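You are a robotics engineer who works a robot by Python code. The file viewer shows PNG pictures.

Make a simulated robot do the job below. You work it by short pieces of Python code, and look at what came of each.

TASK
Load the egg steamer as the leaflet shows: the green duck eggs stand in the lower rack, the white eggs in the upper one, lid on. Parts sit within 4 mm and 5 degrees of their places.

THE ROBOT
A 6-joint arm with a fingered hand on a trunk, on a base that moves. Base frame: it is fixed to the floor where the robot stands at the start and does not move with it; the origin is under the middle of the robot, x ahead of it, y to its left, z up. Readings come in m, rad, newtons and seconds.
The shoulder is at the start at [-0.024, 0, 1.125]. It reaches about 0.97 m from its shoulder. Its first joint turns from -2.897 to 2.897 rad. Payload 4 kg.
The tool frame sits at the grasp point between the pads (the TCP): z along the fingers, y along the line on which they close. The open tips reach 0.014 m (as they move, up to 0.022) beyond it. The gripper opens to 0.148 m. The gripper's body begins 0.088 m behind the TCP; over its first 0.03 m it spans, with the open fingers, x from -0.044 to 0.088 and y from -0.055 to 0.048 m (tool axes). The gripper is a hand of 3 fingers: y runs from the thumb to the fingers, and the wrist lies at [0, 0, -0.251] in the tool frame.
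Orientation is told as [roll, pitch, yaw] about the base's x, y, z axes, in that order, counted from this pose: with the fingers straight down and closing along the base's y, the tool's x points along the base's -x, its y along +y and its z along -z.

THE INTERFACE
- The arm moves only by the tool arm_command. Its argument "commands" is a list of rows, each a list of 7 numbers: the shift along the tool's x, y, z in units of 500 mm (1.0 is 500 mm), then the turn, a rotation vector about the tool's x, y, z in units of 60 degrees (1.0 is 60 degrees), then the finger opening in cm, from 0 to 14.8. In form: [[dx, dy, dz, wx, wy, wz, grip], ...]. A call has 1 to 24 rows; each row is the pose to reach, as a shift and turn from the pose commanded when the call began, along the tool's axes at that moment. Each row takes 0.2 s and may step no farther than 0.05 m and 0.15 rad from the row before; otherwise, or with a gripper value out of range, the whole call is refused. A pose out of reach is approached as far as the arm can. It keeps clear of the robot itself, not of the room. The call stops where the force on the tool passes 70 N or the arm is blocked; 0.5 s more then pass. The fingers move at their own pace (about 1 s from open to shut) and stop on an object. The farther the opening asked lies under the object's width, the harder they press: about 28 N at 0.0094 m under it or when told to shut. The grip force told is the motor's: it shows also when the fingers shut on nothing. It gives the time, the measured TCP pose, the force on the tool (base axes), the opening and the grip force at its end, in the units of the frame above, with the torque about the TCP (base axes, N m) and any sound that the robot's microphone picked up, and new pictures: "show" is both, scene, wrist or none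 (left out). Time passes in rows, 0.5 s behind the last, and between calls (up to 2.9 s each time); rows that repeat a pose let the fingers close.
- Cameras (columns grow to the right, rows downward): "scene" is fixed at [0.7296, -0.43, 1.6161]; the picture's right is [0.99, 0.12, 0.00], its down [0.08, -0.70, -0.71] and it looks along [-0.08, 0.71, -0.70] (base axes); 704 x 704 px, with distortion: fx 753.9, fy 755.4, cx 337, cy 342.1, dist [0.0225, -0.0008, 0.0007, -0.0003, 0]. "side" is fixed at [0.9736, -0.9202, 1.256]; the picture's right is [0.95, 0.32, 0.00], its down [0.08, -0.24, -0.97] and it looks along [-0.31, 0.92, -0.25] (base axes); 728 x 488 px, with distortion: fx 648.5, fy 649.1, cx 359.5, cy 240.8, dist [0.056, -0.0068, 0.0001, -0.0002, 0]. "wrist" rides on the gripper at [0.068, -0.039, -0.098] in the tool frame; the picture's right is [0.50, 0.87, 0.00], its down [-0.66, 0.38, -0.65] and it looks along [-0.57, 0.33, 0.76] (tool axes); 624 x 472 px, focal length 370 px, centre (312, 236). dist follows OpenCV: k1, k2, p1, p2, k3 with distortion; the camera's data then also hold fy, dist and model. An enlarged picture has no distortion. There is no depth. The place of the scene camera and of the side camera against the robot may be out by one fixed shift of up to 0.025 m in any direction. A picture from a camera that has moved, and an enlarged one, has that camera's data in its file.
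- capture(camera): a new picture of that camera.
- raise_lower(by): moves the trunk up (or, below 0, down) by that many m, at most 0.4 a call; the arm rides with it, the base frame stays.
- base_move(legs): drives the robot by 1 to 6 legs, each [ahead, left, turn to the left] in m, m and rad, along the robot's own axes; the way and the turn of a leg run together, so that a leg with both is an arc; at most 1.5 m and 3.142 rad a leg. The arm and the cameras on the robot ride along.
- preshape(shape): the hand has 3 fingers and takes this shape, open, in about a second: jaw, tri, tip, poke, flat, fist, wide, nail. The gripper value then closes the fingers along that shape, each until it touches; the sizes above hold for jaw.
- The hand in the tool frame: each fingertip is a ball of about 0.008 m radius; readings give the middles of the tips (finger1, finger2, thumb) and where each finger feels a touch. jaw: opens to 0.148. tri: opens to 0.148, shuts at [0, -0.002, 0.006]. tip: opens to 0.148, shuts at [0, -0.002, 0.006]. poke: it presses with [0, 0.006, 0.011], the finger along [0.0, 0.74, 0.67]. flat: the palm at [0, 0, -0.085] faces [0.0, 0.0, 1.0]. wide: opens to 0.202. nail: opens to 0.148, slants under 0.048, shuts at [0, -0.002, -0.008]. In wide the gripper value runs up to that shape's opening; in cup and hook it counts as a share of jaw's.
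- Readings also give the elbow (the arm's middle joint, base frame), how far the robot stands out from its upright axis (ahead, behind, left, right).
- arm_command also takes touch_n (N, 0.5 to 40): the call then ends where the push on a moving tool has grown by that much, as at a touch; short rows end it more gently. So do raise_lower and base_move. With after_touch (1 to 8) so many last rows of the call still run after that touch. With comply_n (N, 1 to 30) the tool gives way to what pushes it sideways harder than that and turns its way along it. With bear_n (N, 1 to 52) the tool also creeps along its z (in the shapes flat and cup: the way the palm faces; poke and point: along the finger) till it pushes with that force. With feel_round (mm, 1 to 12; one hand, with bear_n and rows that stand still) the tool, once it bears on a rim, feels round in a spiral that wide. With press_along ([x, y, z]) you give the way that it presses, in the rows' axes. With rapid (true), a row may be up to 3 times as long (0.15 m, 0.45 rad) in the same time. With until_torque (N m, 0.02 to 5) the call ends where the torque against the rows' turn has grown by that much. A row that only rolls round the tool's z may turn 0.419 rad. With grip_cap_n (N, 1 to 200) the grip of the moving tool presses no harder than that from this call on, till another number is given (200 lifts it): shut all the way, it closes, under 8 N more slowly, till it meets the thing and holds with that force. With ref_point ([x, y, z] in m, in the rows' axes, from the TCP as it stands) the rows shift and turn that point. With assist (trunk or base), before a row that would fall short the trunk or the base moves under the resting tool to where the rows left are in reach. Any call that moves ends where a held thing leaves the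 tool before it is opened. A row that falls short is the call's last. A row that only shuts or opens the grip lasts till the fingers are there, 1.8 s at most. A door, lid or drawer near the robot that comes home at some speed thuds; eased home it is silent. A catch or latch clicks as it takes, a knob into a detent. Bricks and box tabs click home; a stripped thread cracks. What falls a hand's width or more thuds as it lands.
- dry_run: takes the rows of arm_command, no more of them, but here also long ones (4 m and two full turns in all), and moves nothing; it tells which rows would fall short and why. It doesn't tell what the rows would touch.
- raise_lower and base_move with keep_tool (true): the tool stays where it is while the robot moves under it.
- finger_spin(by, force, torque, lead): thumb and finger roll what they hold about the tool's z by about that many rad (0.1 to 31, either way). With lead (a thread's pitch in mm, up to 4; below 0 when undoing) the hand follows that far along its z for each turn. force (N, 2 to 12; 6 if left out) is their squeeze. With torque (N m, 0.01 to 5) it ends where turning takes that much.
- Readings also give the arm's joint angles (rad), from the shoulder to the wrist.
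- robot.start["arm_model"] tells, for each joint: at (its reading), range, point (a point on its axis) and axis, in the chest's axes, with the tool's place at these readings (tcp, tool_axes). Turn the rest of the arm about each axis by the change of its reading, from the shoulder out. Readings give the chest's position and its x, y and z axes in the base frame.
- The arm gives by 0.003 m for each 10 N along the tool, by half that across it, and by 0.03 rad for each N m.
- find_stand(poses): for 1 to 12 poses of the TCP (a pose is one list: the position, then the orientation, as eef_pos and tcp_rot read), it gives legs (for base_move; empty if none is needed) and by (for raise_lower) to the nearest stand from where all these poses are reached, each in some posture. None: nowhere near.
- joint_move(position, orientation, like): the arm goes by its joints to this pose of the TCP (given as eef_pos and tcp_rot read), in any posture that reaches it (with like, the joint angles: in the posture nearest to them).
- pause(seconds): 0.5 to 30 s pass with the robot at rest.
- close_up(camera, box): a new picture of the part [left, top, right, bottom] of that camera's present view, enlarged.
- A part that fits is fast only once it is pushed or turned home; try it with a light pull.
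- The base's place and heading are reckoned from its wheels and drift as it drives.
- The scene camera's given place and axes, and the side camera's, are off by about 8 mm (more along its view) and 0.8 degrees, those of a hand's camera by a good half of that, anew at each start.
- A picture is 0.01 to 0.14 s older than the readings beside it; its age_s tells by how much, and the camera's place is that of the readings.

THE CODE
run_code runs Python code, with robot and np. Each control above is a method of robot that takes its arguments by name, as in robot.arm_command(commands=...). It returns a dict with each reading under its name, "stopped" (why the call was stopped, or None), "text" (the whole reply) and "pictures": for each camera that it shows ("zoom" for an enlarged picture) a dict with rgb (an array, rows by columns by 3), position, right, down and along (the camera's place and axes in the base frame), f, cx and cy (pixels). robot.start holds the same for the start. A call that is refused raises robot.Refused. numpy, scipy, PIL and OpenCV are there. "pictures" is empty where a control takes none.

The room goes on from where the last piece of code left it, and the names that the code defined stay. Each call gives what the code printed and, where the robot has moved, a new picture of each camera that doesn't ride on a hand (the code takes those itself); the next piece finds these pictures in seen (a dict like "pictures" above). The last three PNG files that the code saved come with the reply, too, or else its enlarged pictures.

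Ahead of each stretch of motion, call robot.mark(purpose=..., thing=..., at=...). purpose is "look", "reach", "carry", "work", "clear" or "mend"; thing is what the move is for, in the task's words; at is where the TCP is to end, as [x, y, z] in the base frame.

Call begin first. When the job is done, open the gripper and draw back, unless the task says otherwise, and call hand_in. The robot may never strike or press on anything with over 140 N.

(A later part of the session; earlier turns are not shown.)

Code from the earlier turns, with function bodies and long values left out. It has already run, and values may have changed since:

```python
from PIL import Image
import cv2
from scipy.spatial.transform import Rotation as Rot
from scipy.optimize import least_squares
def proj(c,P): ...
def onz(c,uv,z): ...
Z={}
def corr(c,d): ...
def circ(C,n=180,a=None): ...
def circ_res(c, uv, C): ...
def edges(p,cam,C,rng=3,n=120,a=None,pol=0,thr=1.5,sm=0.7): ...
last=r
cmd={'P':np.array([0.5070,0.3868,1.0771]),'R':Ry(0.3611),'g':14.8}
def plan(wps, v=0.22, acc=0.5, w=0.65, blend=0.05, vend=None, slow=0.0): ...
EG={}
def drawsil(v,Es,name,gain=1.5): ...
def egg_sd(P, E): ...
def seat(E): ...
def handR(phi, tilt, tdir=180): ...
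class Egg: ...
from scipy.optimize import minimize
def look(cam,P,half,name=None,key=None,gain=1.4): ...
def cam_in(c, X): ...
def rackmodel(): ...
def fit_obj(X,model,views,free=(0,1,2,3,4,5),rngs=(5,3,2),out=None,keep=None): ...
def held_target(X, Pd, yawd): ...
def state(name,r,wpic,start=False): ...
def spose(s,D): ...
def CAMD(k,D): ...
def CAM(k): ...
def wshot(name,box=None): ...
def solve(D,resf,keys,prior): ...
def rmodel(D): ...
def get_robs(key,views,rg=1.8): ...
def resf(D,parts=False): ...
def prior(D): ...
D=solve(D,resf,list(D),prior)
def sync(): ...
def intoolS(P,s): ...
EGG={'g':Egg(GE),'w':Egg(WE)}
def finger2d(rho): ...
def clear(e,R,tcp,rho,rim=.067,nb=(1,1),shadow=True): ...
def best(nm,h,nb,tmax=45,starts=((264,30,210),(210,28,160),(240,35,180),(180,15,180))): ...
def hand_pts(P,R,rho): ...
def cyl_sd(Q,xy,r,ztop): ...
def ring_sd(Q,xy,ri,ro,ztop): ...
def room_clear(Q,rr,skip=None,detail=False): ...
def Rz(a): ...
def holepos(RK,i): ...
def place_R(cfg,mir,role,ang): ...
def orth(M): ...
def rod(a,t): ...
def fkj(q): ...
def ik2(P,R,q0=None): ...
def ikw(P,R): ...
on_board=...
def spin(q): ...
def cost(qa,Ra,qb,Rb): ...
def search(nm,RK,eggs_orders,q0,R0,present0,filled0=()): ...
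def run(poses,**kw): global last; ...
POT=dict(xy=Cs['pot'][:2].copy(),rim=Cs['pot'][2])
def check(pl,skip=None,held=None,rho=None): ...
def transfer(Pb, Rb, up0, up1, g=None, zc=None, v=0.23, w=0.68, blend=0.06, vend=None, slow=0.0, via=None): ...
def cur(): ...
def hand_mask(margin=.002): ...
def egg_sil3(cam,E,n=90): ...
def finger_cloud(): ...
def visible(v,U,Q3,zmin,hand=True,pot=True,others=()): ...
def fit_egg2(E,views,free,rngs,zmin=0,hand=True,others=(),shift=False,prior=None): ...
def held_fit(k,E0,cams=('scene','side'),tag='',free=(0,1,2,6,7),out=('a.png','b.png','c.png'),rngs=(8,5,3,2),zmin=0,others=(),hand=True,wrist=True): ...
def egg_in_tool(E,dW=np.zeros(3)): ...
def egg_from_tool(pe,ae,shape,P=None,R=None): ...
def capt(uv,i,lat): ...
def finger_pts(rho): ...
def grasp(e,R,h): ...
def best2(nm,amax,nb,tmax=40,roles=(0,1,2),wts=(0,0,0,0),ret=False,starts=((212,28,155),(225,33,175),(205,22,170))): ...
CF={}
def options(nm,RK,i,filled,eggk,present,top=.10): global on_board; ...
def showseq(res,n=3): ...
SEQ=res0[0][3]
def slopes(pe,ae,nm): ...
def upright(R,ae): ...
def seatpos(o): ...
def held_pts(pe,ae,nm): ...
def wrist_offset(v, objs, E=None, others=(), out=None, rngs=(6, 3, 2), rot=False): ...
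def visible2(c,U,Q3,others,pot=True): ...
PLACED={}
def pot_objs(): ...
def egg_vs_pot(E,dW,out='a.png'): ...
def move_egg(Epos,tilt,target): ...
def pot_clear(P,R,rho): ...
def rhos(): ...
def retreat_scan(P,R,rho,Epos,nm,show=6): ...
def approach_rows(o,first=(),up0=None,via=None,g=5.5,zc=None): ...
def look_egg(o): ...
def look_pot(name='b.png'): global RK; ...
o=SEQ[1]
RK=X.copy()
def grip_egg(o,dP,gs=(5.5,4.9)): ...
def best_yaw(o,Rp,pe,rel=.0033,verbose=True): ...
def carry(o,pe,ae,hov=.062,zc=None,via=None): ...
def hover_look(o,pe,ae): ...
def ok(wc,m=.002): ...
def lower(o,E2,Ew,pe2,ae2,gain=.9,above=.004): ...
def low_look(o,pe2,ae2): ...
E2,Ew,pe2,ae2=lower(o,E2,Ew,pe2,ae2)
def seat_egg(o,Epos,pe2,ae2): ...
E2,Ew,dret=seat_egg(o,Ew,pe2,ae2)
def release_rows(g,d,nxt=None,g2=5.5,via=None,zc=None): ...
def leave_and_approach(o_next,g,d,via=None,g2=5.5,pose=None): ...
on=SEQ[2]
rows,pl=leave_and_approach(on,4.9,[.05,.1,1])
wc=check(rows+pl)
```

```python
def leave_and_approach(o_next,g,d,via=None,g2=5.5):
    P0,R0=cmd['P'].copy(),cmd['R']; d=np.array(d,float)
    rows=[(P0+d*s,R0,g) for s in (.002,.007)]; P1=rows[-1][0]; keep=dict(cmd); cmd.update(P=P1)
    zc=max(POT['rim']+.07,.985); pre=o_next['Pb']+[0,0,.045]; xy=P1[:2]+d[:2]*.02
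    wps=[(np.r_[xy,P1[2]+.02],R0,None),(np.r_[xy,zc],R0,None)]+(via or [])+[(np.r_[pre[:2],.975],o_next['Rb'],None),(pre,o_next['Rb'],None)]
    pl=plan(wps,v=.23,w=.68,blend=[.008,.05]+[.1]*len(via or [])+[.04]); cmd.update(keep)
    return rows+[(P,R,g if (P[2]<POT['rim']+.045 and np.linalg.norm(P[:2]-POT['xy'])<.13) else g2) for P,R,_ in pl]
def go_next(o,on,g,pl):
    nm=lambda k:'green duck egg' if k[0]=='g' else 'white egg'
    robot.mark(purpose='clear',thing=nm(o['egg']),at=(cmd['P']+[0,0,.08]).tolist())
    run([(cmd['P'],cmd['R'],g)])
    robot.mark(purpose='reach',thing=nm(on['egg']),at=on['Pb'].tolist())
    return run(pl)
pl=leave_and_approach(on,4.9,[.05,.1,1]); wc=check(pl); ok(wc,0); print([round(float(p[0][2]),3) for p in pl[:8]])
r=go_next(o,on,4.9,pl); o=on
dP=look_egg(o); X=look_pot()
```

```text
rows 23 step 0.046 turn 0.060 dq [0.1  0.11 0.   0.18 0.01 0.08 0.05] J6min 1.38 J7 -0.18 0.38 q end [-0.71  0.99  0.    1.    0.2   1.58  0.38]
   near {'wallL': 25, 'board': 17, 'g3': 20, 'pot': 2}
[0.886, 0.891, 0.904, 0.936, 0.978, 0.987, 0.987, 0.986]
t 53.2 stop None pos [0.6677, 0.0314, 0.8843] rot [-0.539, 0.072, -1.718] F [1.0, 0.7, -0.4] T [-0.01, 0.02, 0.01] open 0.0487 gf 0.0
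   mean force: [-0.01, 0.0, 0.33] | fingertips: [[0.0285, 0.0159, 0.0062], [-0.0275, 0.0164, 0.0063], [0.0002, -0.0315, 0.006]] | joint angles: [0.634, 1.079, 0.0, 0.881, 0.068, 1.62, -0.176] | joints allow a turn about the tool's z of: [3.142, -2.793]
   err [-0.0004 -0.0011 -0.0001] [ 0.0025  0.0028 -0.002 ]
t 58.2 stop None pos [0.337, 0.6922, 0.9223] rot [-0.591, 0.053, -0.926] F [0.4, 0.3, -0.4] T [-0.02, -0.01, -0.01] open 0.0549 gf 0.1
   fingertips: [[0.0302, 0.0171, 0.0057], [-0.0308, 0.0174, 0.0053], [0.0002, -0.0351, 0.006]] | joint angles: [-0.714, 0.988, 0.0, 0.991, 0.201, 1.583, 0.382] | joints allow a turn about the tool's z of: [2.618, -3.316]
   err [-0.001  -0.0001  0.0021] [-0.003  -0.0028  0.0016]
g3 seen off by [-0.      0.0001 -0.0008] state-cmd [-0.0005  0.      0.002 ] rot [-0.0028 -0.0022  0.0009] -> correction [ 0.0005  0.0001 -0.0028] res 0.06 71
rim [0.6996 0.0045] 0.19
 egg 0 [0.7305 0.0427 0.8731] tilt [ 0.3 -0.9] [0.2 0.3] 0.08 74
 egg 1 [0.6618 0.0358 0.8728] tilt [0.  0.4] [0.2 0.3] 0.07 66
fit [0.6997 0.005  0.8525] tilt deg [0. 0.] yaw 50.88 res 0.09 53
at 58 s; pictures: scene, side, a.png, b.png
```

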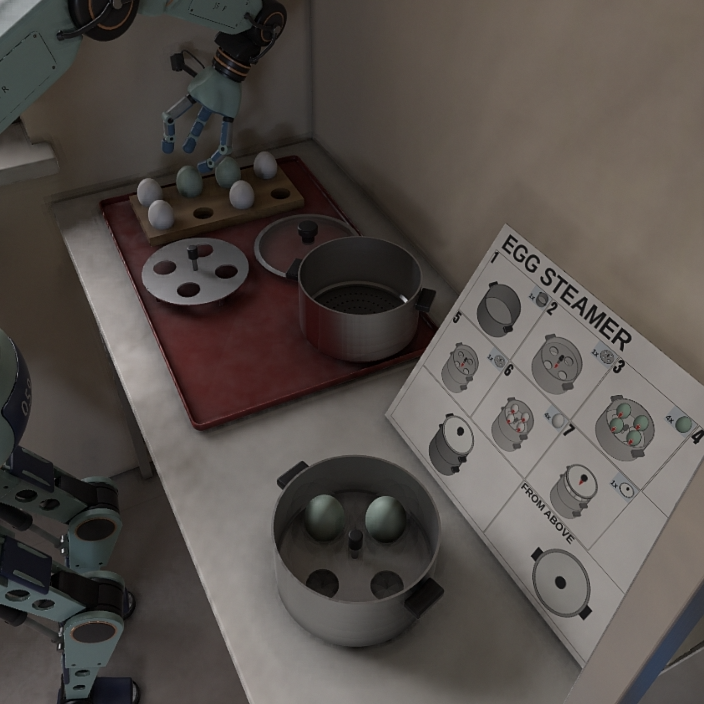

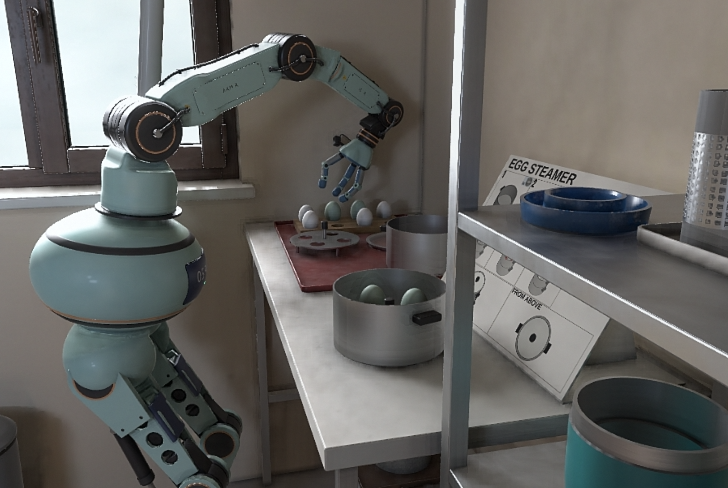

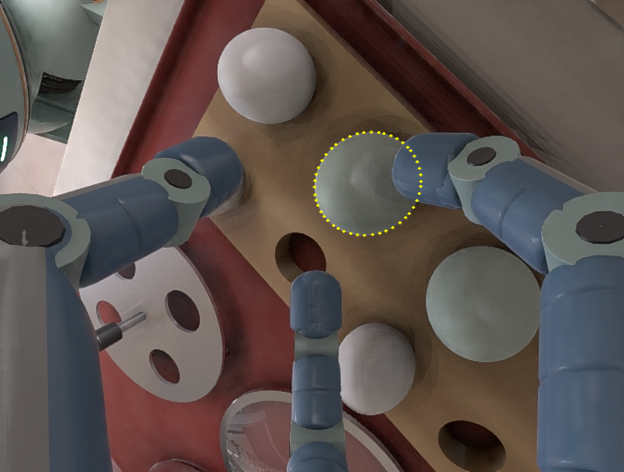

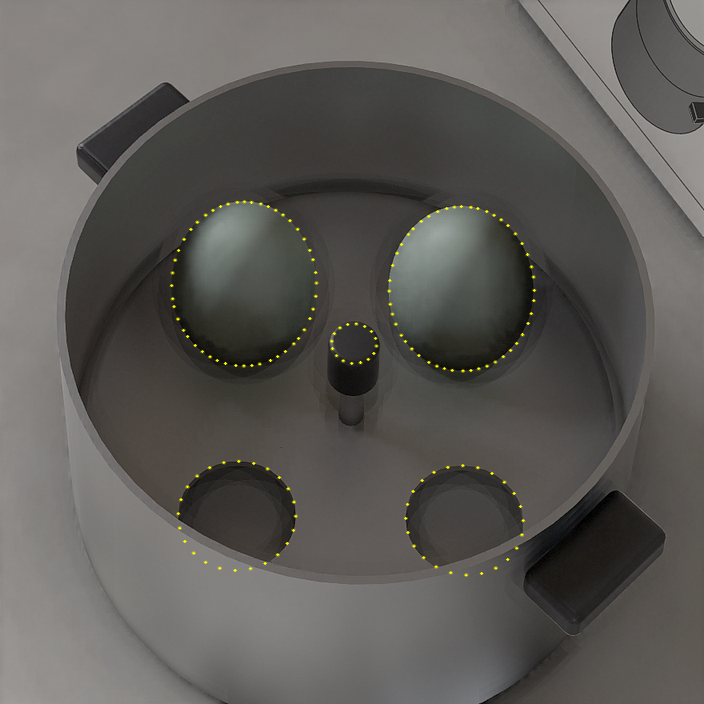

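```python
RK=X.copy()
pe,ae=grip_egg(o,dP*[1,1,1.4])
```

```text
gaps [(18.8, 25.2), (12.3, 25.2), (7.1, 20.6), (4.4, 11.5), (1.1, 6.6)]
t 60.7 stop None pos [0.3391, 0.6916, 0.8742] rot [-0.588, 0.057, -0.929] F [-0.5, 0.0, 0.6] T [0.01, -0.02, 0.06] open 0.0409 gf 7.9
   mean force: [0.19, -0.2, 0.29] | fingertips: [[0.025, 0.014, 0.0059], [-0.0225, 0.0133, 0.0063], [0.0002, -0.0288, 0.0062]] | touch: [[0.0199, 0.0123, 0.0082], [-0.0178, 0.0108, 0.0072], [0.0, -0.0223, 0.0054]] | joint angles: [-0.705, 1.066, 0.0, 0.977, 0.199, 1.52, 0.363] | joints allow a turn about the tool's z of: [2.618, -3.316]
   err [ 0.0007 -0.0008  0.0017] [ 0.002  -0.0028 -0.0016]
g3 egg [0.333  0.6912 0.8651] tilt [-0.7  0.3] +- [0.2 0.1] wrist shift [-0.0001 -0.0005  0.0009] res 0.13 [70, 40, 42]
moved [-0.      0.0004  0.0001] in tool [0.0022 0.0011 0.0114] [ 0.0629 -0.5455 -0.8357] planned [0.0012 0.0017 0.0113] [ 0.057  -0.5566 -0.8288]
touch off surface [-0.002  -0.0006 -0.0012] slopes [14. 16. -2.]
at 61 s; pictures: scene, side, a.png, b.png, c.png
```

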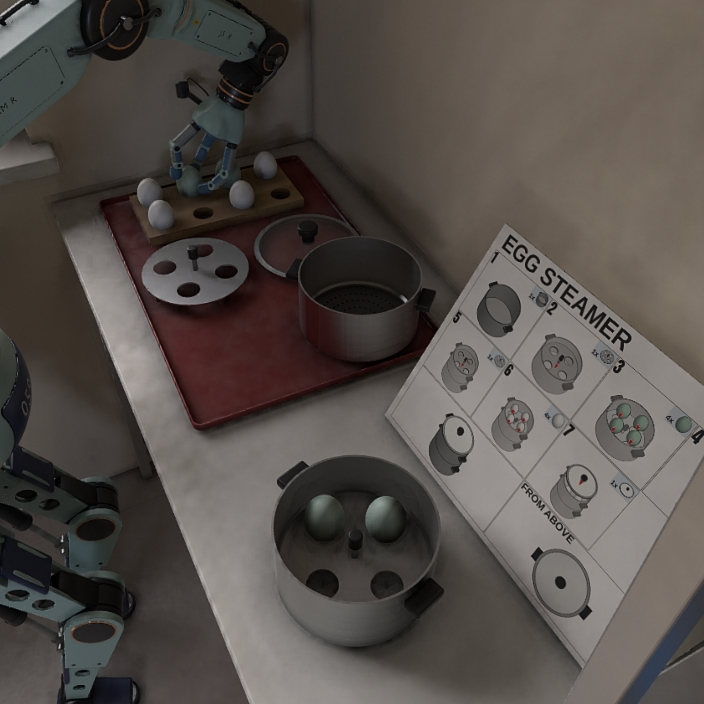

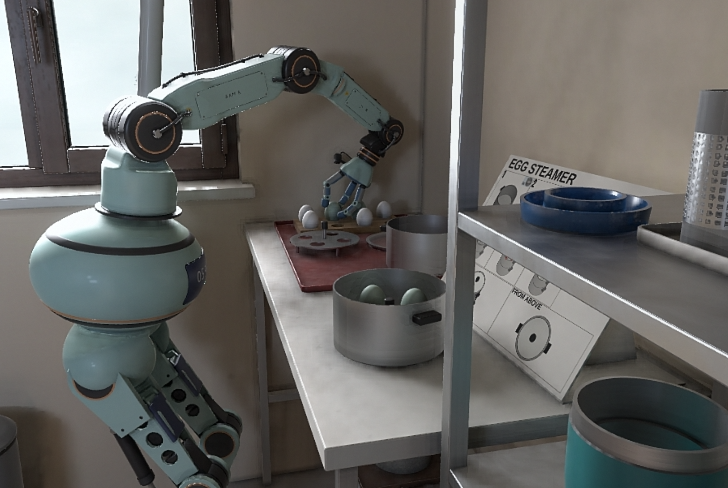

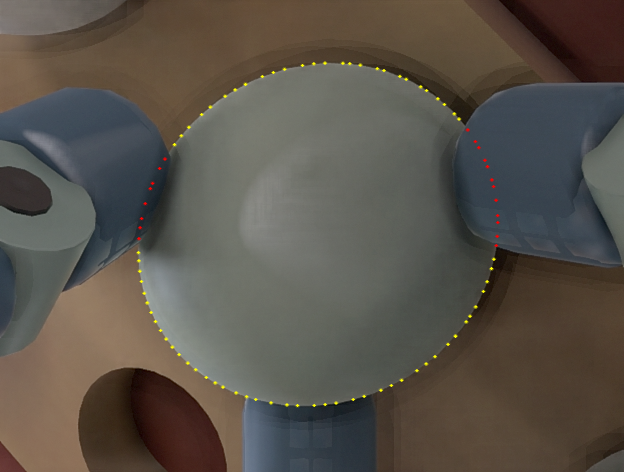

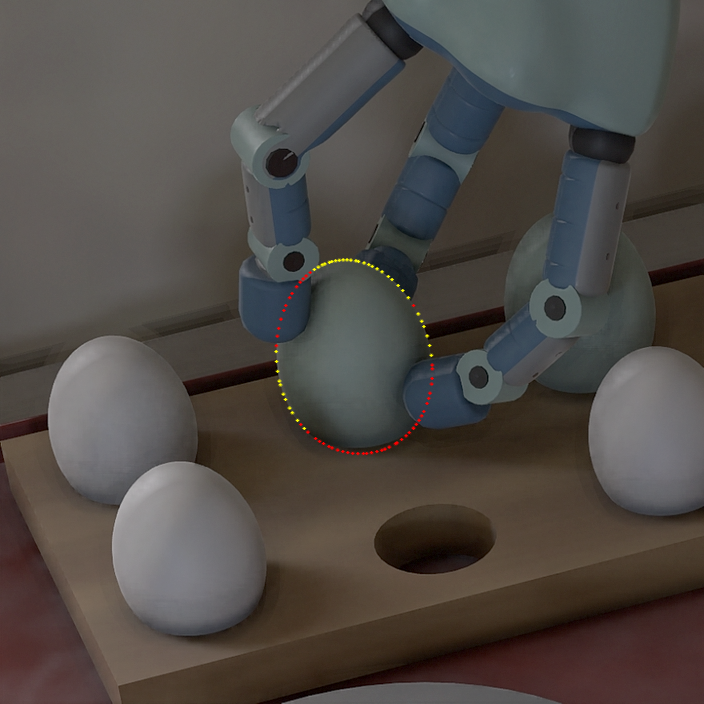

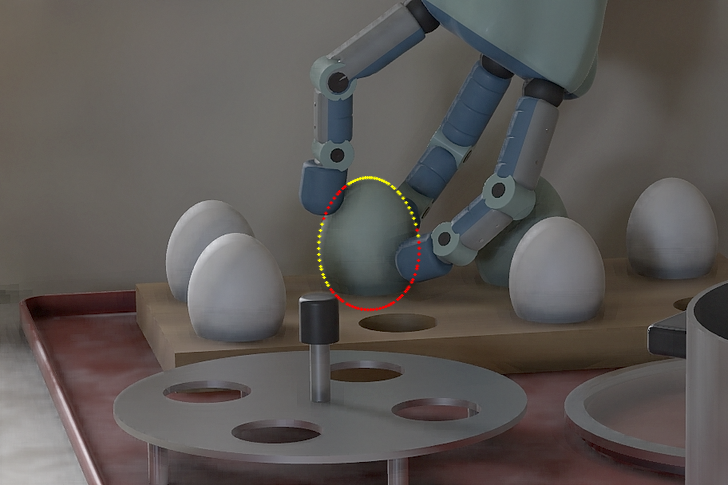

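```python
def do_carry(o,pe,ae,**kw):
    pl,wc=carry(o,pe,ae,**kw); ok(wc)
    robot.mark(purpose='carry',thing='green duck egg' if o['egg'][0]=='g' else 'white egg',at=o['P'].tolist())
    r=run(pl)
    if r['stopped']: return None
    on_board.discard(o['egg']); return hover_look(o,pe,ae)
E2,Ew,pe2,ae2=do_carry(o,pe,ae)
```

```text
yaw 0.0 held {'wall': 6.6, 'knob': 4.9, 'floor': 6.9, 'egg0': 9.5, 'egg1': 5.9} open {'wall': 4.1, 'knob': 6.3, 'floor': 5.9, 'egg0': 8.7, 'egg1': 6.3}
rows 26 step 0.040 turn 0.044 dq [0.07 0.08 0.   0.11 0.05 0.05 0.09] J6min 1.03 J7 -1.21 0.38 q end [ 0.5   0.7   0.    1.48 -0.61  1.03 -1.17]
   near {'wallL': 25, 'board': -3, 'w3': 27, 'w2': 14, 'g4': 23, 'pot': 17}
t 66.7 stop None pos [0.6732, -0.0292, 0.9446] rot [-0.577, 0.062, -0.197] F [-0.5, -0.1, -0.5] T [-0.02, 0.04, 0.0] open 0.0408 gf 7.9
   fingertips: [[0.0248, 0.0141, 0.0058], [-0.0225, 0.0133, 0.0063], [0.0002, -0.0288, 0.0062]] | touch: [[0.0193, 0.0114, 0.0081], [-0.0176, 0.01, 0.0074], [0.0001, -0.0229, 0.006]] | joint angles: [0.501, 0.7, 0.0, 1.477, -0.602, 1.035, -1.168] | joints allow a turn about the tool's z of: [4.189, -1.745]
   err [ 0.0006 -0.0009 -0.0002] [ 0.0011 -0.0012 -0.0053]
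g3 egg [ 0.6687 -0.0347  0.9338] tilt [-2.2 -0.6] +- [0.1 0.1] wrist shift [-0.0012 -0.0013 -0.0001] res 0.21 [71, 42, 52]
in tool [0.0018 0.001  0.0119] [ 0.0799 -0.515  -0.8535]
wrist offset [-0.0007  0.0006 -0.0004 -0.0008 -0.0008 -0.0011] res 0.56 [47, 12]
egg by wrist+pot [ 0.6693 -0.033   0.9335] by fixed [ 0.6687 -0.0347  0.9338]
target [ 0.6688 -0.033   0.8728]
at 67 s; pictures: scene, side, b.png, c.png, a.png
```

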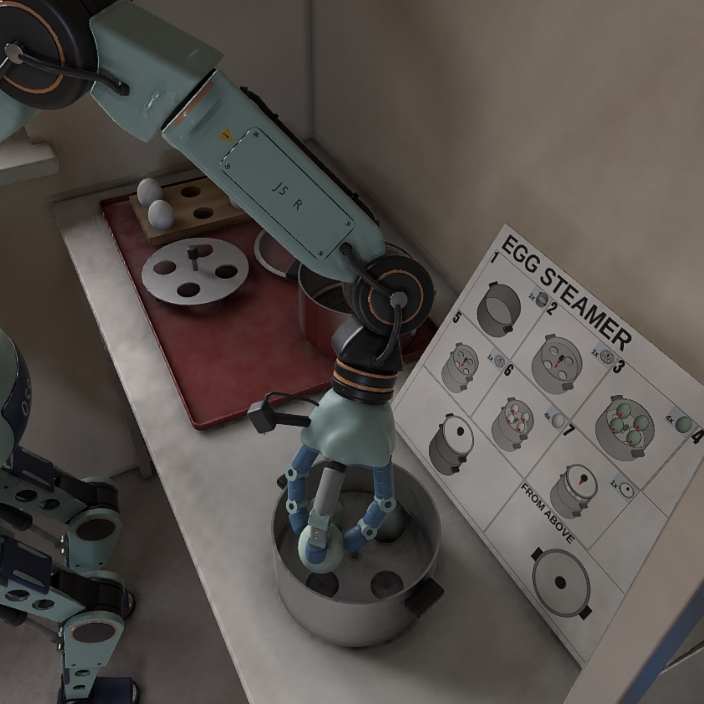

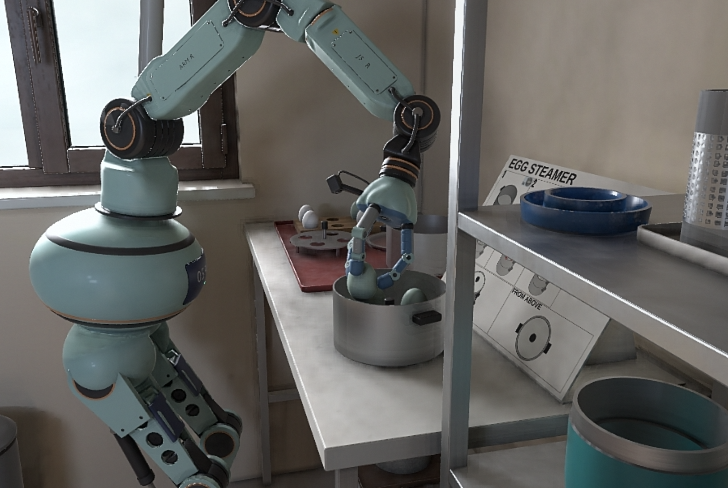

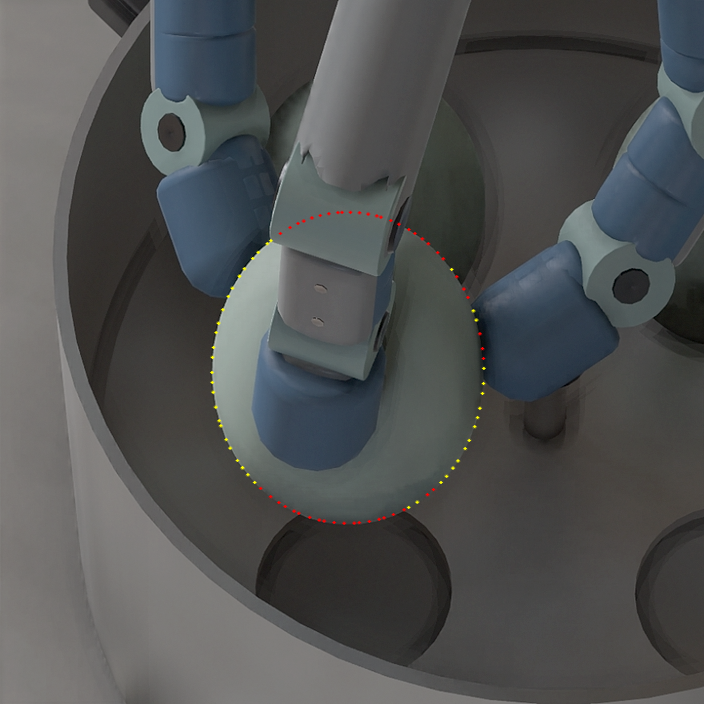

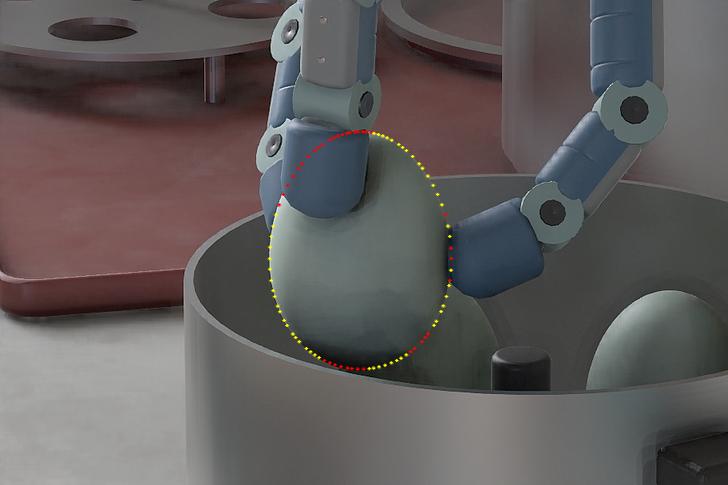

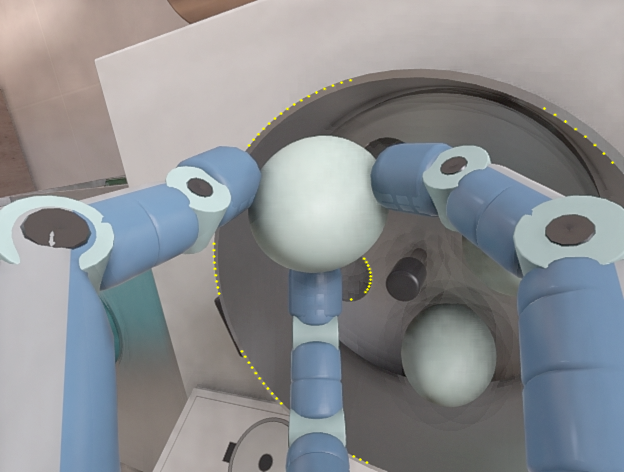

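```python
def wrist_offset(v,objs,E=None,others=(),out=None,rngs=(4,2.5,1.5),d0=None):
    c0=CAM(v); oth=list(others)+([E] if E is not None else []); bestd=None
    starts=[np.zeros(6) if d0 is None else np.r_[d0,0,0,0]]
    starts+=[starts[0]+np.r_[s*.0016*np.array(c0[a]),0,0,0] for a in ('right','down') for s in (-1,1)]
    for d in starts:
        for rg in rngs:
            c=corr(c0,d); obs=[]
            for C,pol in objs:
                e=edges(Z[v],c,C,rng=rg,n=160 if C[3]>.05 else 48,thr=2.,pol=pol)
                if not len(e): continue
                Q3=onz(c,e,C[2]); ok_=visible2(c,e,Q3,oth,C[2]<POT['rim']-.002)
                if ok_.sum(): obs.append((C,e[ok_]))
            def f(x):
                c=corr(c0,x); r=np.concatenate([circ_res(c,e,C) for C,e in obs]); fs=.4 if rg<4 else 1.
                return np.r_[np.sign(r)*np.sqrt(np.log1p((r/fs)**2)),x[:3]/.002,x[3:]/.003]
            d=least_squares(f,d,x_scale=.001,max_nfev=15).x
        c=corr(c0,d); res=np.concatenate([circ_res(c,e,C) for C,e in obs]); sc=(abs(res)<.5).sum()
        if bestd is None or sc>bestd[0]: bestd=(sc,d,obs,res)
    sc,d,obs,res=bestd; c=corr(c0,d); print('wrist offset',d,'res',np.median(abs(res)).round(2),'inliers',sc,[len(e) for _,e in obs])
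    if out:
        im=np.ascontiguousarray(np.clip(255*(Z[v]['rgb']/255.)**(1/1.5),0,255).astype(np.uint8))
        for C,e in obs:
            Q=onz(c,e,C[2]); a=np.arctan2(Q[:,1]-C[1],Q[:,0]-C[0])
            for u in proj(c,circ(C,a=a)): cv2.circle(im,(int(u[0]*16),int(u[1]*16)),10,(255,255,0),-1,cv2.LINE_AA,4)
        Image.fromarray(im).save(out)
    return d
def pot_objs():
    return [(np.r_[POT['xy'],POT['rim'],.0859],1),(np.r_[POT['xy'],POT['rim'],.0884],0)]+[(np.r_[holepos(RK,i)[0],D['hole'][1]],1) for i in range(4) if i not in PLACED]
DLAST=np.zeros(3)
def egg_vs_pot(E,dW,out='a.png',d0=None):
    global DLAST
    v='w%.1f'%last['t']; d=wrist_offset(v,pot_objs(),E,others=list(PLACED.values()),out=out,d0=DLAST if d0 is None else d0); DLAST=d[:3]
    c=CAM(v); Ew=c['position']+d[:3]+Rot.from_rotvec(d[3:]).apply(E[:3]-dW-c['position']); print('egg by wrist+pot',Ew,'by fixed',E[:3]); return Ew
def hover_look(o,pe,ae):
    k=o['egg']; wshot('wtmp')
    E2,dW2=held_fit(k,egg_from_tool(pe,ae,EG[k][3:6]),others=list(PLACED.values()),out=(None,'b.png','c.png')); pe2,ae2=egg_in_tool(E2,dW2); print('in tool',pe2,ae2)
    Ew=egg_vs_pot(E2,dW2,d0=dW2); print('target',seatpos(o)); return E2,Ew,pe2,ae2
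def low_look(o,pe2,ae2):
    k=o['egg']; wshot('wtmp')
    E2,dW2=held_fit(k,egg_from_tool(pe2,ae2,EG[k][3:6]),cams=(),others=list(PLACED.values()),out=('b.png',),zmin=RK[2]+.001); pe2,ae2=egg_in_tool(E2,dW2); print('in tool',pe2,ae2)
    Ew=egg_vs_pot(E2,dW2); print('target',seatpos(o)); look('scene',np.r_[POT['xy'],POT['rim']-.03],100,'c.png'); return E2,Ew,pe2,ae2
Ew=egg_vs_pot(E2,np.array([-.0012,-.0013,-.0001]),d0=np.array([-.0012,-.0013,-.0001]))
assert np.linalg.norm(Ew-E2[:3])<.0015
E2,Ew,pe2,ae2=lower(o,E2,Ew,pe2,ae2)
```

```text
wrist offset [-0.0005 -0.003   0.0012  0.0068  0.0043  0.0024] res 0.1 inliers 145 [71, 63, 9, 15]
egg by wrist+pot [ 0.6689 -0.0355  0.9346] by fixed [ 0.6687 -0.0347  0.9338]
yaw -0.5 held {'wall': 6.0, 'knob': 5.1, 'floor': 7.5, 'egg0': 11.3, 'egg1': 7.0} open {'wall': 3.5, 'knob': 6.2, 'floor': 6.4, 'egg0': 10.5, 'egg1': 7.2}
t 68.3 stop None pos [0.6709, -0.0269, 0.8881] rot [-0.548, 0.083, -0.193] F [0.0, 0.0, -1.1] T [0.01, -0.01, -0.01] open 0.0408 gf 7.9
   fingertips: [[0.0248, 0.0141, 0.0058], [-0.0225, 0.0133, 0.0063], [0.0002, -0.0288, 0.0062]] | touch: [[0.0204, 0.0112, 0.0079], [-0.0176, 0.0106, 0.0071], [0.0, -0.0232, 0.0057]] | joint angles: [0.503, 0.796, 0.0, 1.464, -0.593, 0.967, -1.147] | joints allow a turn about the tool's z of: [4.014, -1.745]
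   err [-0.0019 -0.0004  0.0005] [-0.0007  0.004   0.0053]
g3 egg [ 0.6683 -0.0313  0.8772] tilt [-0.1  0.1] +- [0.2 0.2] wrist shift [0. 0. 0.] res 0.18 [65]
in tool [0.0017 0.0011 0.012 ] [ 0.0806 -0.518  -0.8516]
wrist offset [-0.0005 -0.0027  0.0007  0.0051 -0.0058  0.0022] res 0.17 inliers 87 [37, 38, 16]
egg by wrist+pot [ 0.6686 -0.0333  0.8781] by fixed [ 0.6683 -0.0313  0.8772]
target [ 0.6688 -0.033   0.8728]
at 68 s; pictures: scene, side, b.png, a.png, c.png
```

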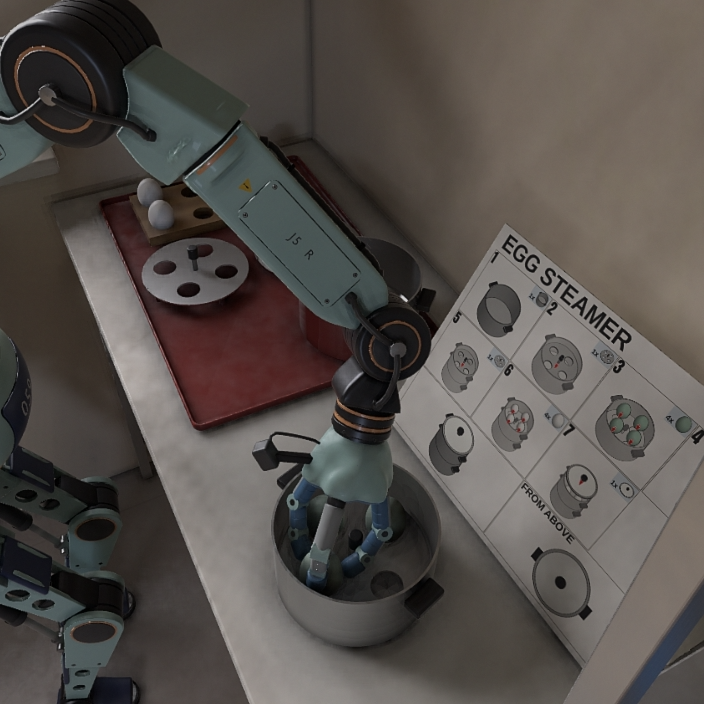

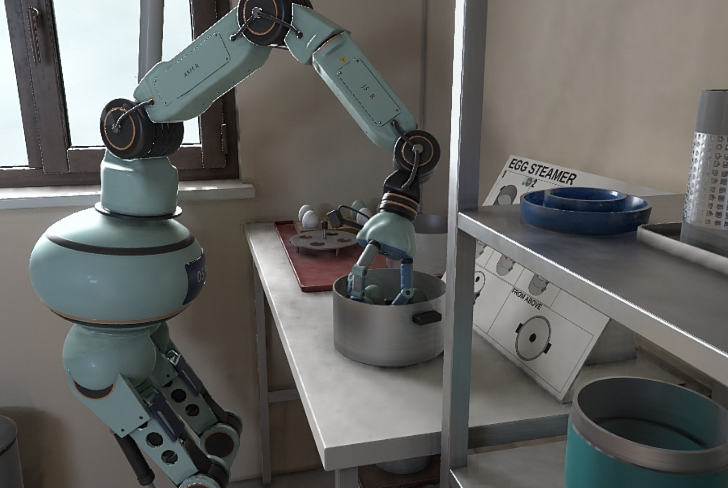

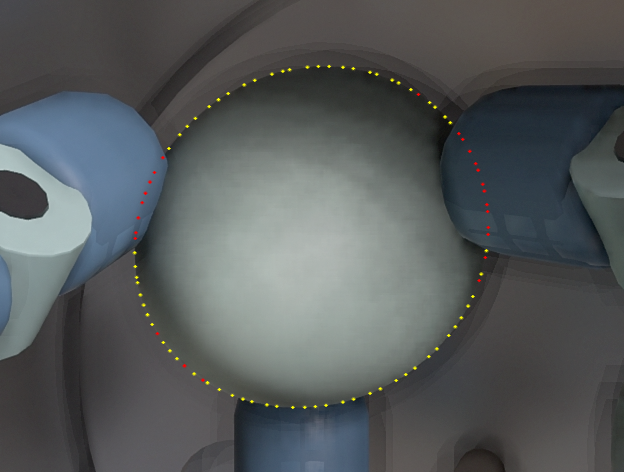

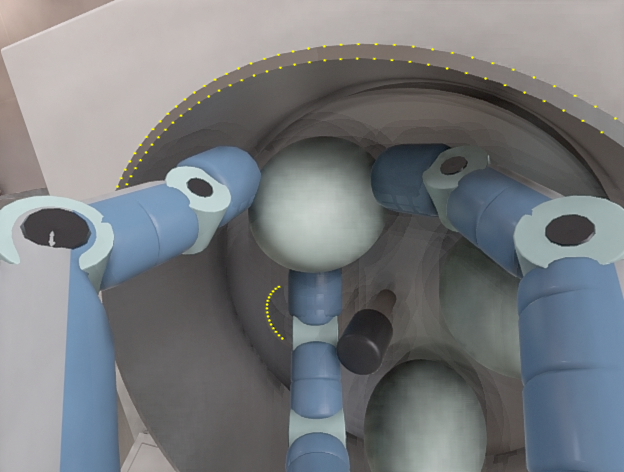

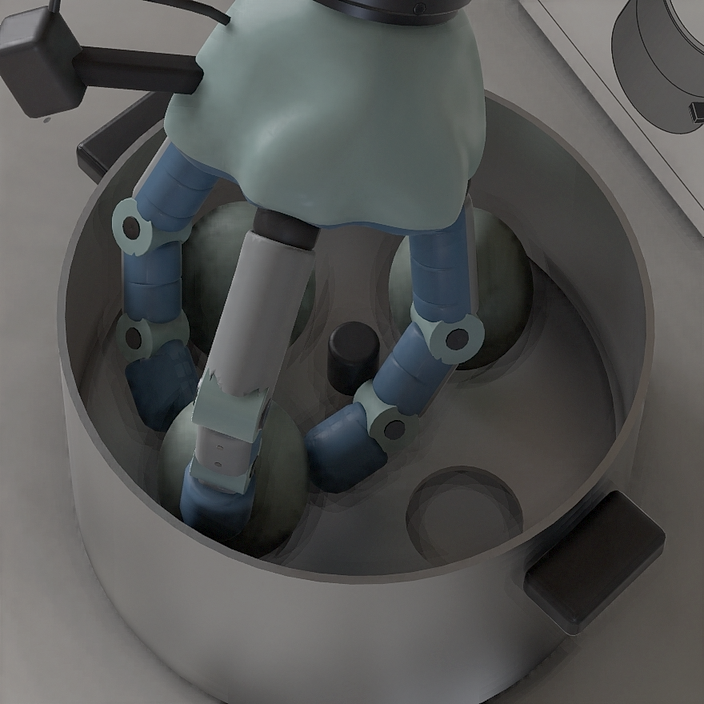

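```python
E2,Ew,dret=seat_egg(o,Ew,pe2,ae2)
```

```text
t 69.9 stop stopped in row 6: the force on the tool changed by as much as was asked; the commanded pose now lies on the row's line, as far along as the tool got pos [0.6735, -0.0268, 0.8839] rot [-0.547, 0.08, -0.197] F [0.6, -0.5, 1.1] T [-0.01, 0.0, -0.03] open 0.0408 gf 7.1
   fingertips: [[0.0238, 0.0127, 0.0061], [-0.0232, 0.0129, 0.0055], [0.0002, -0.0288, 0.0062]] | touch: [[0.0201, 0.0113, 0.0073], [-0.0173, 0.0104, 0.0076], [-0.0001, -0.0237, 0.006]] | joint angles: [0.503, 0.805, 0.0, 1.463, -0.595, 0.962, -1.143] | joints allow a turn about the tool's z of: [4.014, -1.745] | stopped in row 6: the force on the tool changed by as much as was asked; the commanded pose now lies on the row's line, as far along as the tool got
   err [ 0.0005 -0.0006  0.    ] [-0.0003  0.0008  0.0012]
stopped at [0.     0.     0.0015]
g3 egg [ 0.6695 -0.0311  0.8726] tilt [-0.1 -0.4] +- [0.2 0.2] wrist shift [0. 0. 0.] res 0.2 [64]
in tool [0.0015 0.0006 0.012 ] [ 0.0894 -0.5174 -0.8511]
wrist offset [-0.0012 -0.0032  0.0008  0.0058 -0.0072  0.0024] res 0.18 inliers 90 [37, 38, 16]
egg by wrist+pot [ 0.6692 -0.0334  0.8737] by fixed [ 0.6695 -0.0311  0.8726]
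target [ 0.6688 -0.033   0.8728]
{'wall': 4.3, 'knob': 5.8, 'floor': 5.8, 'egg0': 9.5, 'egg1': 7.0}
  dir [-0.2  0.1] room 2.7 egg 1.6
  dir [-0.1  0.1] room 3.2 egg 1.4
  dir [-0.2 -0. ] room 2.4 egg 1.4
  dir [-0. -0.] room 4.3 egg 1.2
at 70 s; pictures: scene, side, b.png, a.png
```

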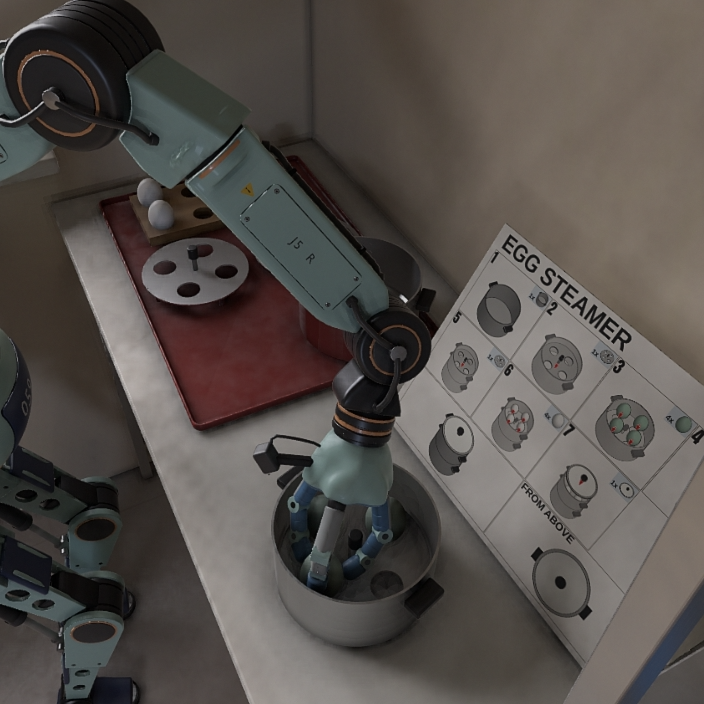

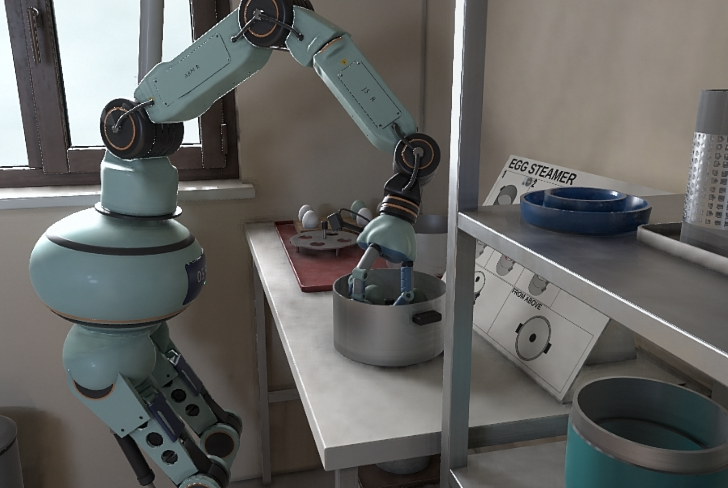

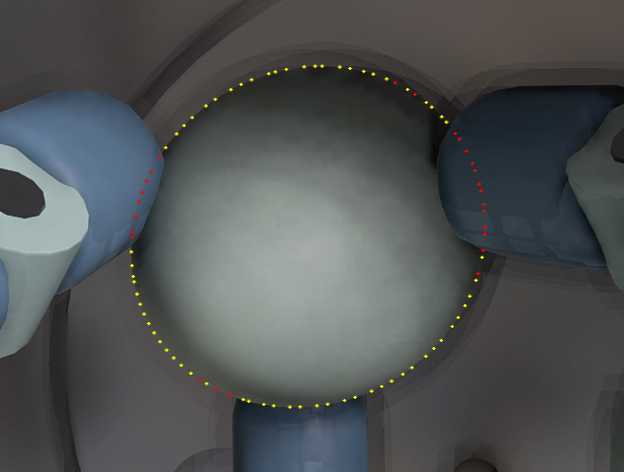

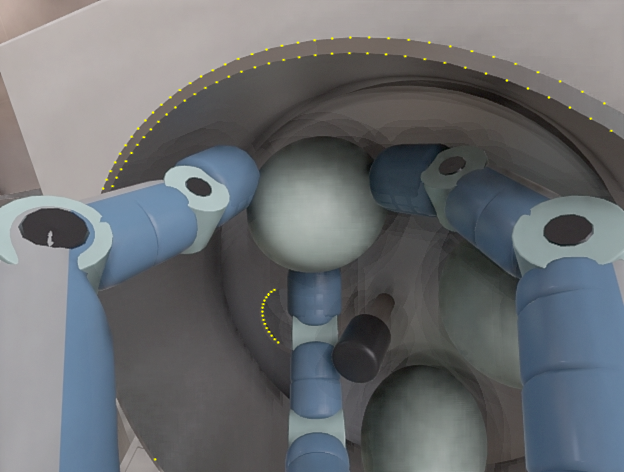

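```python
PLACED[o['hole']]=np.r_[seatpos(o),E2[3:]]
CF['g',(1,1)]=best2('g',17,(1,1),tmax=34,wts=(.8,.3,-.7,-1.))
opts=options('g',RK,3,[0,1,2],'g4',on_board)
for x in opts: print(x['mir'],x['role'],x['lb'],round(x['ld']),x['qb'].round(2),x['q'].round(2),round(x['cb'],4),x['el'].round(0),'cost',round(cost(np.array(last['joint angles']),cmd['R'],x['qb'],x['Rb'])+cost(x['qb'],x['Rb'],x['q'],x['R']),2),pot_clear(x['P'],x['R'],x['rho']-.0024),pot_clear(x['P'],x['R'],x['rho']+.0012))
```

```text
g amax 17 (1, 1) role 0 [204.2  27.1 169.    6. ] [0.5 1.  2.  4.9] [11.  2. 16.] 0.0299
g amax 17 (1, 1) role 1 [324.4  22.6 156.6   5. ] [0.5 0.9 1.9 6.7] [14. 12. -1.] 0.0298
g amax 17 (1, 1) role 2 [444.3  29.  154.7   4. ] [0.2 0.7 1.6 4. ] [-3. 15. 10.] 0.0303
0 0 212 130 [-0.89  0.69  0.    1.79 -1.14  0.43  1.08] [ 0.58  0.7   0.    1.67 -0.67  0.35  0.65] 0.0075 [11.  2. 16.] cost 3.58 {'wall': 3.8, 'knob': 0.2, 'floor': 6.0, 'egg0': 15.5, 'egg1': 10.0, 'egg2': 4.0} {'wall': 0.9, 'knob': 1.0, 'floor': 4.9, 'egg0': 15.9, 'egg1': 9.0, 'egg2': 2.0}
0 0 302 130 [-0.58  0.74  0.    1.61  0.68  0.61 -2.36] [ 0.58  0.7   0.    1.67 -0.67  0.35  0.65] 0.0075 [11.  2. 16.] cost 6.48 {'wall': 3.8, 'knob': 0.2, 'floor': 6.0, 'egg0': 15.5, 'egg1': 10.0, 'egg2': 4.0} {'wall': 0.9, 'knob': 1.0, 'floor': 4.9, 'egg0': 15.9, 'egg1': 9.0, 'egg2': 2.0}
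0 1 212 117 [-0.87  0.7   0.    1.73 -0.86  0.45 -1.52] [ 0.57  0.75  0.    1.54 -0.46  0.54 -1.66] 0.0096 [14. 12. -1.] cost 4.45 {'wall': 2.8, 'knob': -0.4, 'floor': 7.6, 'egg0': 18.0, 'egg1': 14.5, 'egg2': 3.6} {'wall': 0.7, 'knob': 0.9, 'floor': 6.7, 'egg0': 18.2, 'egg1': 13.4, 'egg2': 1.9}
0 1 302 117 [-0.62  0.74  0.    1.59  0.51  0.6   1.78] [ 0.57  0.75  0.    1.54 -0.46  0.54 -1.66] 0.0096 [14. 12. -1.] cost 7.98 {'wall': 2.8, 'knob': -0.4, 'floor': 7.6, 'egg0': 18.0, 'egg1': 14.5, 'egg2': 3.6} {'wall': 0.7, 'knob': 0.9, 'floor': 6.7, 'egg0': 18.2, 'egg1': 13.4, 'egg2': 1.9}
0 1 32 117 [-0.69  1.11  0.    0.8   0.1   1.47  0.69] [ 0.57  0.75  0.    1.54 -0.46  0.54 -1.66] 0.0056 [14. 12. -1.] cost 4.28 {'wall': 2.8, 'knob': -0.4, 'floor': 7.6, 'egg0': 18.0, 'egg1': 14.5, 'egg2': 3.6} {'wall': 0.7, 'knob': 0.9, 'floor': 6.7, 'egg0': 18.2, 'egg1': 13.4, 'egg2': 1.9}
at 70 s; pictures: none, as the robot has not moved
```

```python
def best3(nm,amax,nb,role,tmax=35,wts=(.6,.3,-.5,-1.),rim=.066,starts=((212,28,155),(225,33,175),(205,24,170),(206,32,160))):
    e=EGG[nm]
    def ev(x):
        R=handR(*x[:3]); tcp,rho,el=grasp(e,R,x[3]/1e3); a=np.array(clear(e,R,tcp,rho+.0012,nb=nb,rim=rim)); b=np.array(clear(e,R,tcp,rho-.0024,nb=nb,rim=rim)); return np.minimum(a,b)*1e3,el,rho
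    def f(x):
        c,el,_=ev(x); return -(c+wts).min()+max(0,x[1]-tmax)+2*max(0,np.abs(el).max()-amax)
    out=[]
    for s0 in starts:
        s0=np.r_[s0,amax*.35]+[120*role,0,0,0]
        for rep in range(2): s=minimize(f,s0,method='Nelder-Mead',options=dict(initial_simplex=s0+np.r_[[[0,0,0,0]],np.diag([6,4,10,-1.5])],xatol=.2,fatol=.02)); s0=s.x
        out.append((s.fun,s.x))
    for fv,x in sorted(out,key=lambda o:o[0])[:2]:
        c,el,rho=ev(x); print(nm,'amax',amax,nb,'role',role,x.round(1),c.round(1),el.round(0))
    return min(out,key=lambda o:o[0])[1]
xs={a:[best3('g',a,(1,1),ro) for ro in (0,1)] for a in (16,19)}
```

```text
g amax 16 (1, 1) role 0 [204.4  28.3 171.4   5.3] [0.5 0.8 1.6 3.2] [10.  1. 16.]
g amax 16 (1, 1) role 0 [204.5  28.2 170.9   5.4] [0.5 0.8 1.6 3.4] [10.  1. 16.]
g amax 16 (1, 1) role 1 [325.6  21.  159.5   6.7] [0.5 0.8 1.6 8.9] [16. 14.  2.]
g amax 16 (1, 1) role 1 [325.5  21.  159.9   6.7] [0.5 0.8 1.6 8.8] [16. 14.  2.]
g amax 19 (1, 1) role 0 [211.6  27.8 154.6   9.7] [ 0.8  1.1  1.9 13.1] [19.  6. 19.]
g amax 19 (1, 1) role 0 [203.7  26.9 176.8   7.3] [0.8 1.1 1.9 5. ] [11.  5. 19.]
g amax 19 (1, 1) role 1 [326.7  19.7 159.1   9.4] [ 0.8  1.1  2.  12.4] [19. 17.  6.]
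g amax 19 (1, 1) role 1 [326.   19.6 162.6   9.1] [ 0.9  1.2  1.9 11.5] [19. 16.  6.]
at 70 s; pictures: none, as the robot has not moved
```

```python
x=xs[16][0].copy(); x[1]+=1.3; CF['g',(1,1)][0]=x
on=[x for x in options('g',RK,3,[0,1,2],'g4',on_board) if x['role']==0 and x['lb']==212 and x['mir']==0][0]
print(on['qb'].round(2),on['q'].round(2),on['cb'],on['el'])
for via in (None,):
    pl=leave_and_approach(on,4.8,[-.08,.05,1],via=via); wc=check(pl)
```

```text
Traceback (most recent call last):
  File "code68", line 3, in <module>
    on=[x for x in options('g',RK,3,[0,1,2],'g4',on_board) if x['role']==0 and x['lb']==212 and x['mir']==0][0]
       ~~~~~~~~~~~~~~~~~~~~~~~~~~~~~~~~~~~~~~~~~~~~~~~~~~~~~~~~~~~~~~~~~~~~~~~~~~~~~~~~~~~~~~~~~~~~~~~~~~~~~^^^
IndexError: list index out of range
at 70 s; pictures: none, as the robot has not moved
```

```python
def make(k,i,x,mir,lb,RK_=None):
    e=EGG[k[0]]; hp,ang=holepos(RK if RK_ is None else RK_,i); R,ld=place_R(x[:3],mir,0,ang); tcp,rho,el=grasp(e,R,x[3]/1e3); P=hp+[0,0,e.seat]+tcp
    Rb=Rz(lb-ld)@R; Pb=EG[k][:3]+Rz(lb-ld)@tcp; q,d=ikw(P,R); qb,db=ikw(Pb,Rb); c=room_clear(*hand_pts(Pb,Rb,rho+.003),k,True)
    print(k,i,'lean',lb,round(ld),'qb',None if qb is None else qb.round(2),'q',None if q is None else q.round(2),'hover q',ikw(P+[0,0,.1],R)[0].round(2),el.round(0),{a:round(b*1e3) for a,b in c.items() if b<.02})
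    return dict(egg=k,hole=i,mir=mir,cfg=x[:3],h=x[3]/1e3,R=R,P=P,q=q,Rb=Rb,Pb=Pb,qb=qb,ld=ld,lb=lb,rho=rho,tcp=tcp,el=el)
for lb in (205,212,220): on=make('g4',3,x,0,lb)
x1=xs[16][1].copy(); x1[1]+=1.5; x1[3]-=.5
for lb in (32,40,212): o1=make('g4',3,x1,0,lb)
on=make('g4',3,x,0,210)
pl=leave_and_approach(on,4.8,[-.08,.05,1]); wc=check(pl)
```

```text
g4 3 lean 205 132 qb [-0.92  0.71  0.    1.77 -1.21  0.51  1.31] q [ 0.58  0.69  0.    1.72 -0.86  0.3   0.85] hover q [ 0.59  0.51  0.    1.7  -0.52  0.45  0.48] [10.  1. 16.] {'board': 2}
g4 3 lean 212 132 qb [-0.9   0.69  0.    1.82 -1.3   0.44  1.28] q [ 0.58  0.69  0.    1.72 -0.86  0.3   0.85] hover q [ 0.59  0.51  0.    1.7  -0.52  0.45  0.48] [10.  1. 16.] {'board': 2}
g4 3 lean 220 132 qb [-0.87  0.67  0.    1.86 -1.4   0.35  1.24] q [ 0.58  0.69  0.    1.72 -0.86  0.3   0.85] hover q [ 0.59  0.51  0.    1.7  -0.52  0.45  0.48] [10.  1. 16.] {'board': 2}
g4 3 lean 32 120 qb [-0.69  1.11  0.    0.8   0.1   1.47  0.72] q [ 0.58  0.74  0.    1.56 -0.45  0.51 -1.69] hover q [ 0.59  0.58  0.    1.52 -0.34  0.69 -1.84] [16. 13.  1.] {'wallL': 12, 'board': 8, 'w4': 19, 'w2': 6}
g4 3 lean 40 120 qb [-0.71  1.14  0.    0.75  0.06  1.52  0.61] q [ 0.58  0.74  0.    1.56 -0.45  0.51 -1.69] hover q [ 0.59  0.58  0.    1.52 -0.34  0.69 -1.84] [16. 13.  1.] {'wallL': 10, 'board': 8, 'w2': 10}
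g4 3 lean 212 120 qb [-0.87  0.7   0.    1.73 -0.86  0.45 -1.5 ] q [ 0.58  0.74  0.    1.56 -0.45  0.51 -1.69] hover q [ 0.59  0.58  0.    1.52 -0.34  0.69 -1.84] [16. 13.  1.] {'board': 8, 'w4': 17}
g4 3 lean 210 132 qb [-0.91  0.7   0.    1.81 -1.27  0.46  1.29] q [ 0.58  0.69  0.    1.72 -0.86  0.3   0.85] hover q [ 0.59  0.51  0.    1.7  -0.52  0.45  0.48] [10.  1. 16.] {'board': 2}
rows 25 step 0.044 turn 0.067 dq [0.1  0.09 0.   0.1  0.14 0.06 0.2 ] J6min 0.49 J7 -1.23 1.12 q end [-0.92  0.61  0.    1.81 -1.11  0.49  1.12]
   near {'board': 16, 'g4': 17, 'pot': 6}
at 70 s; pictures: none, as the robot has not moved
```

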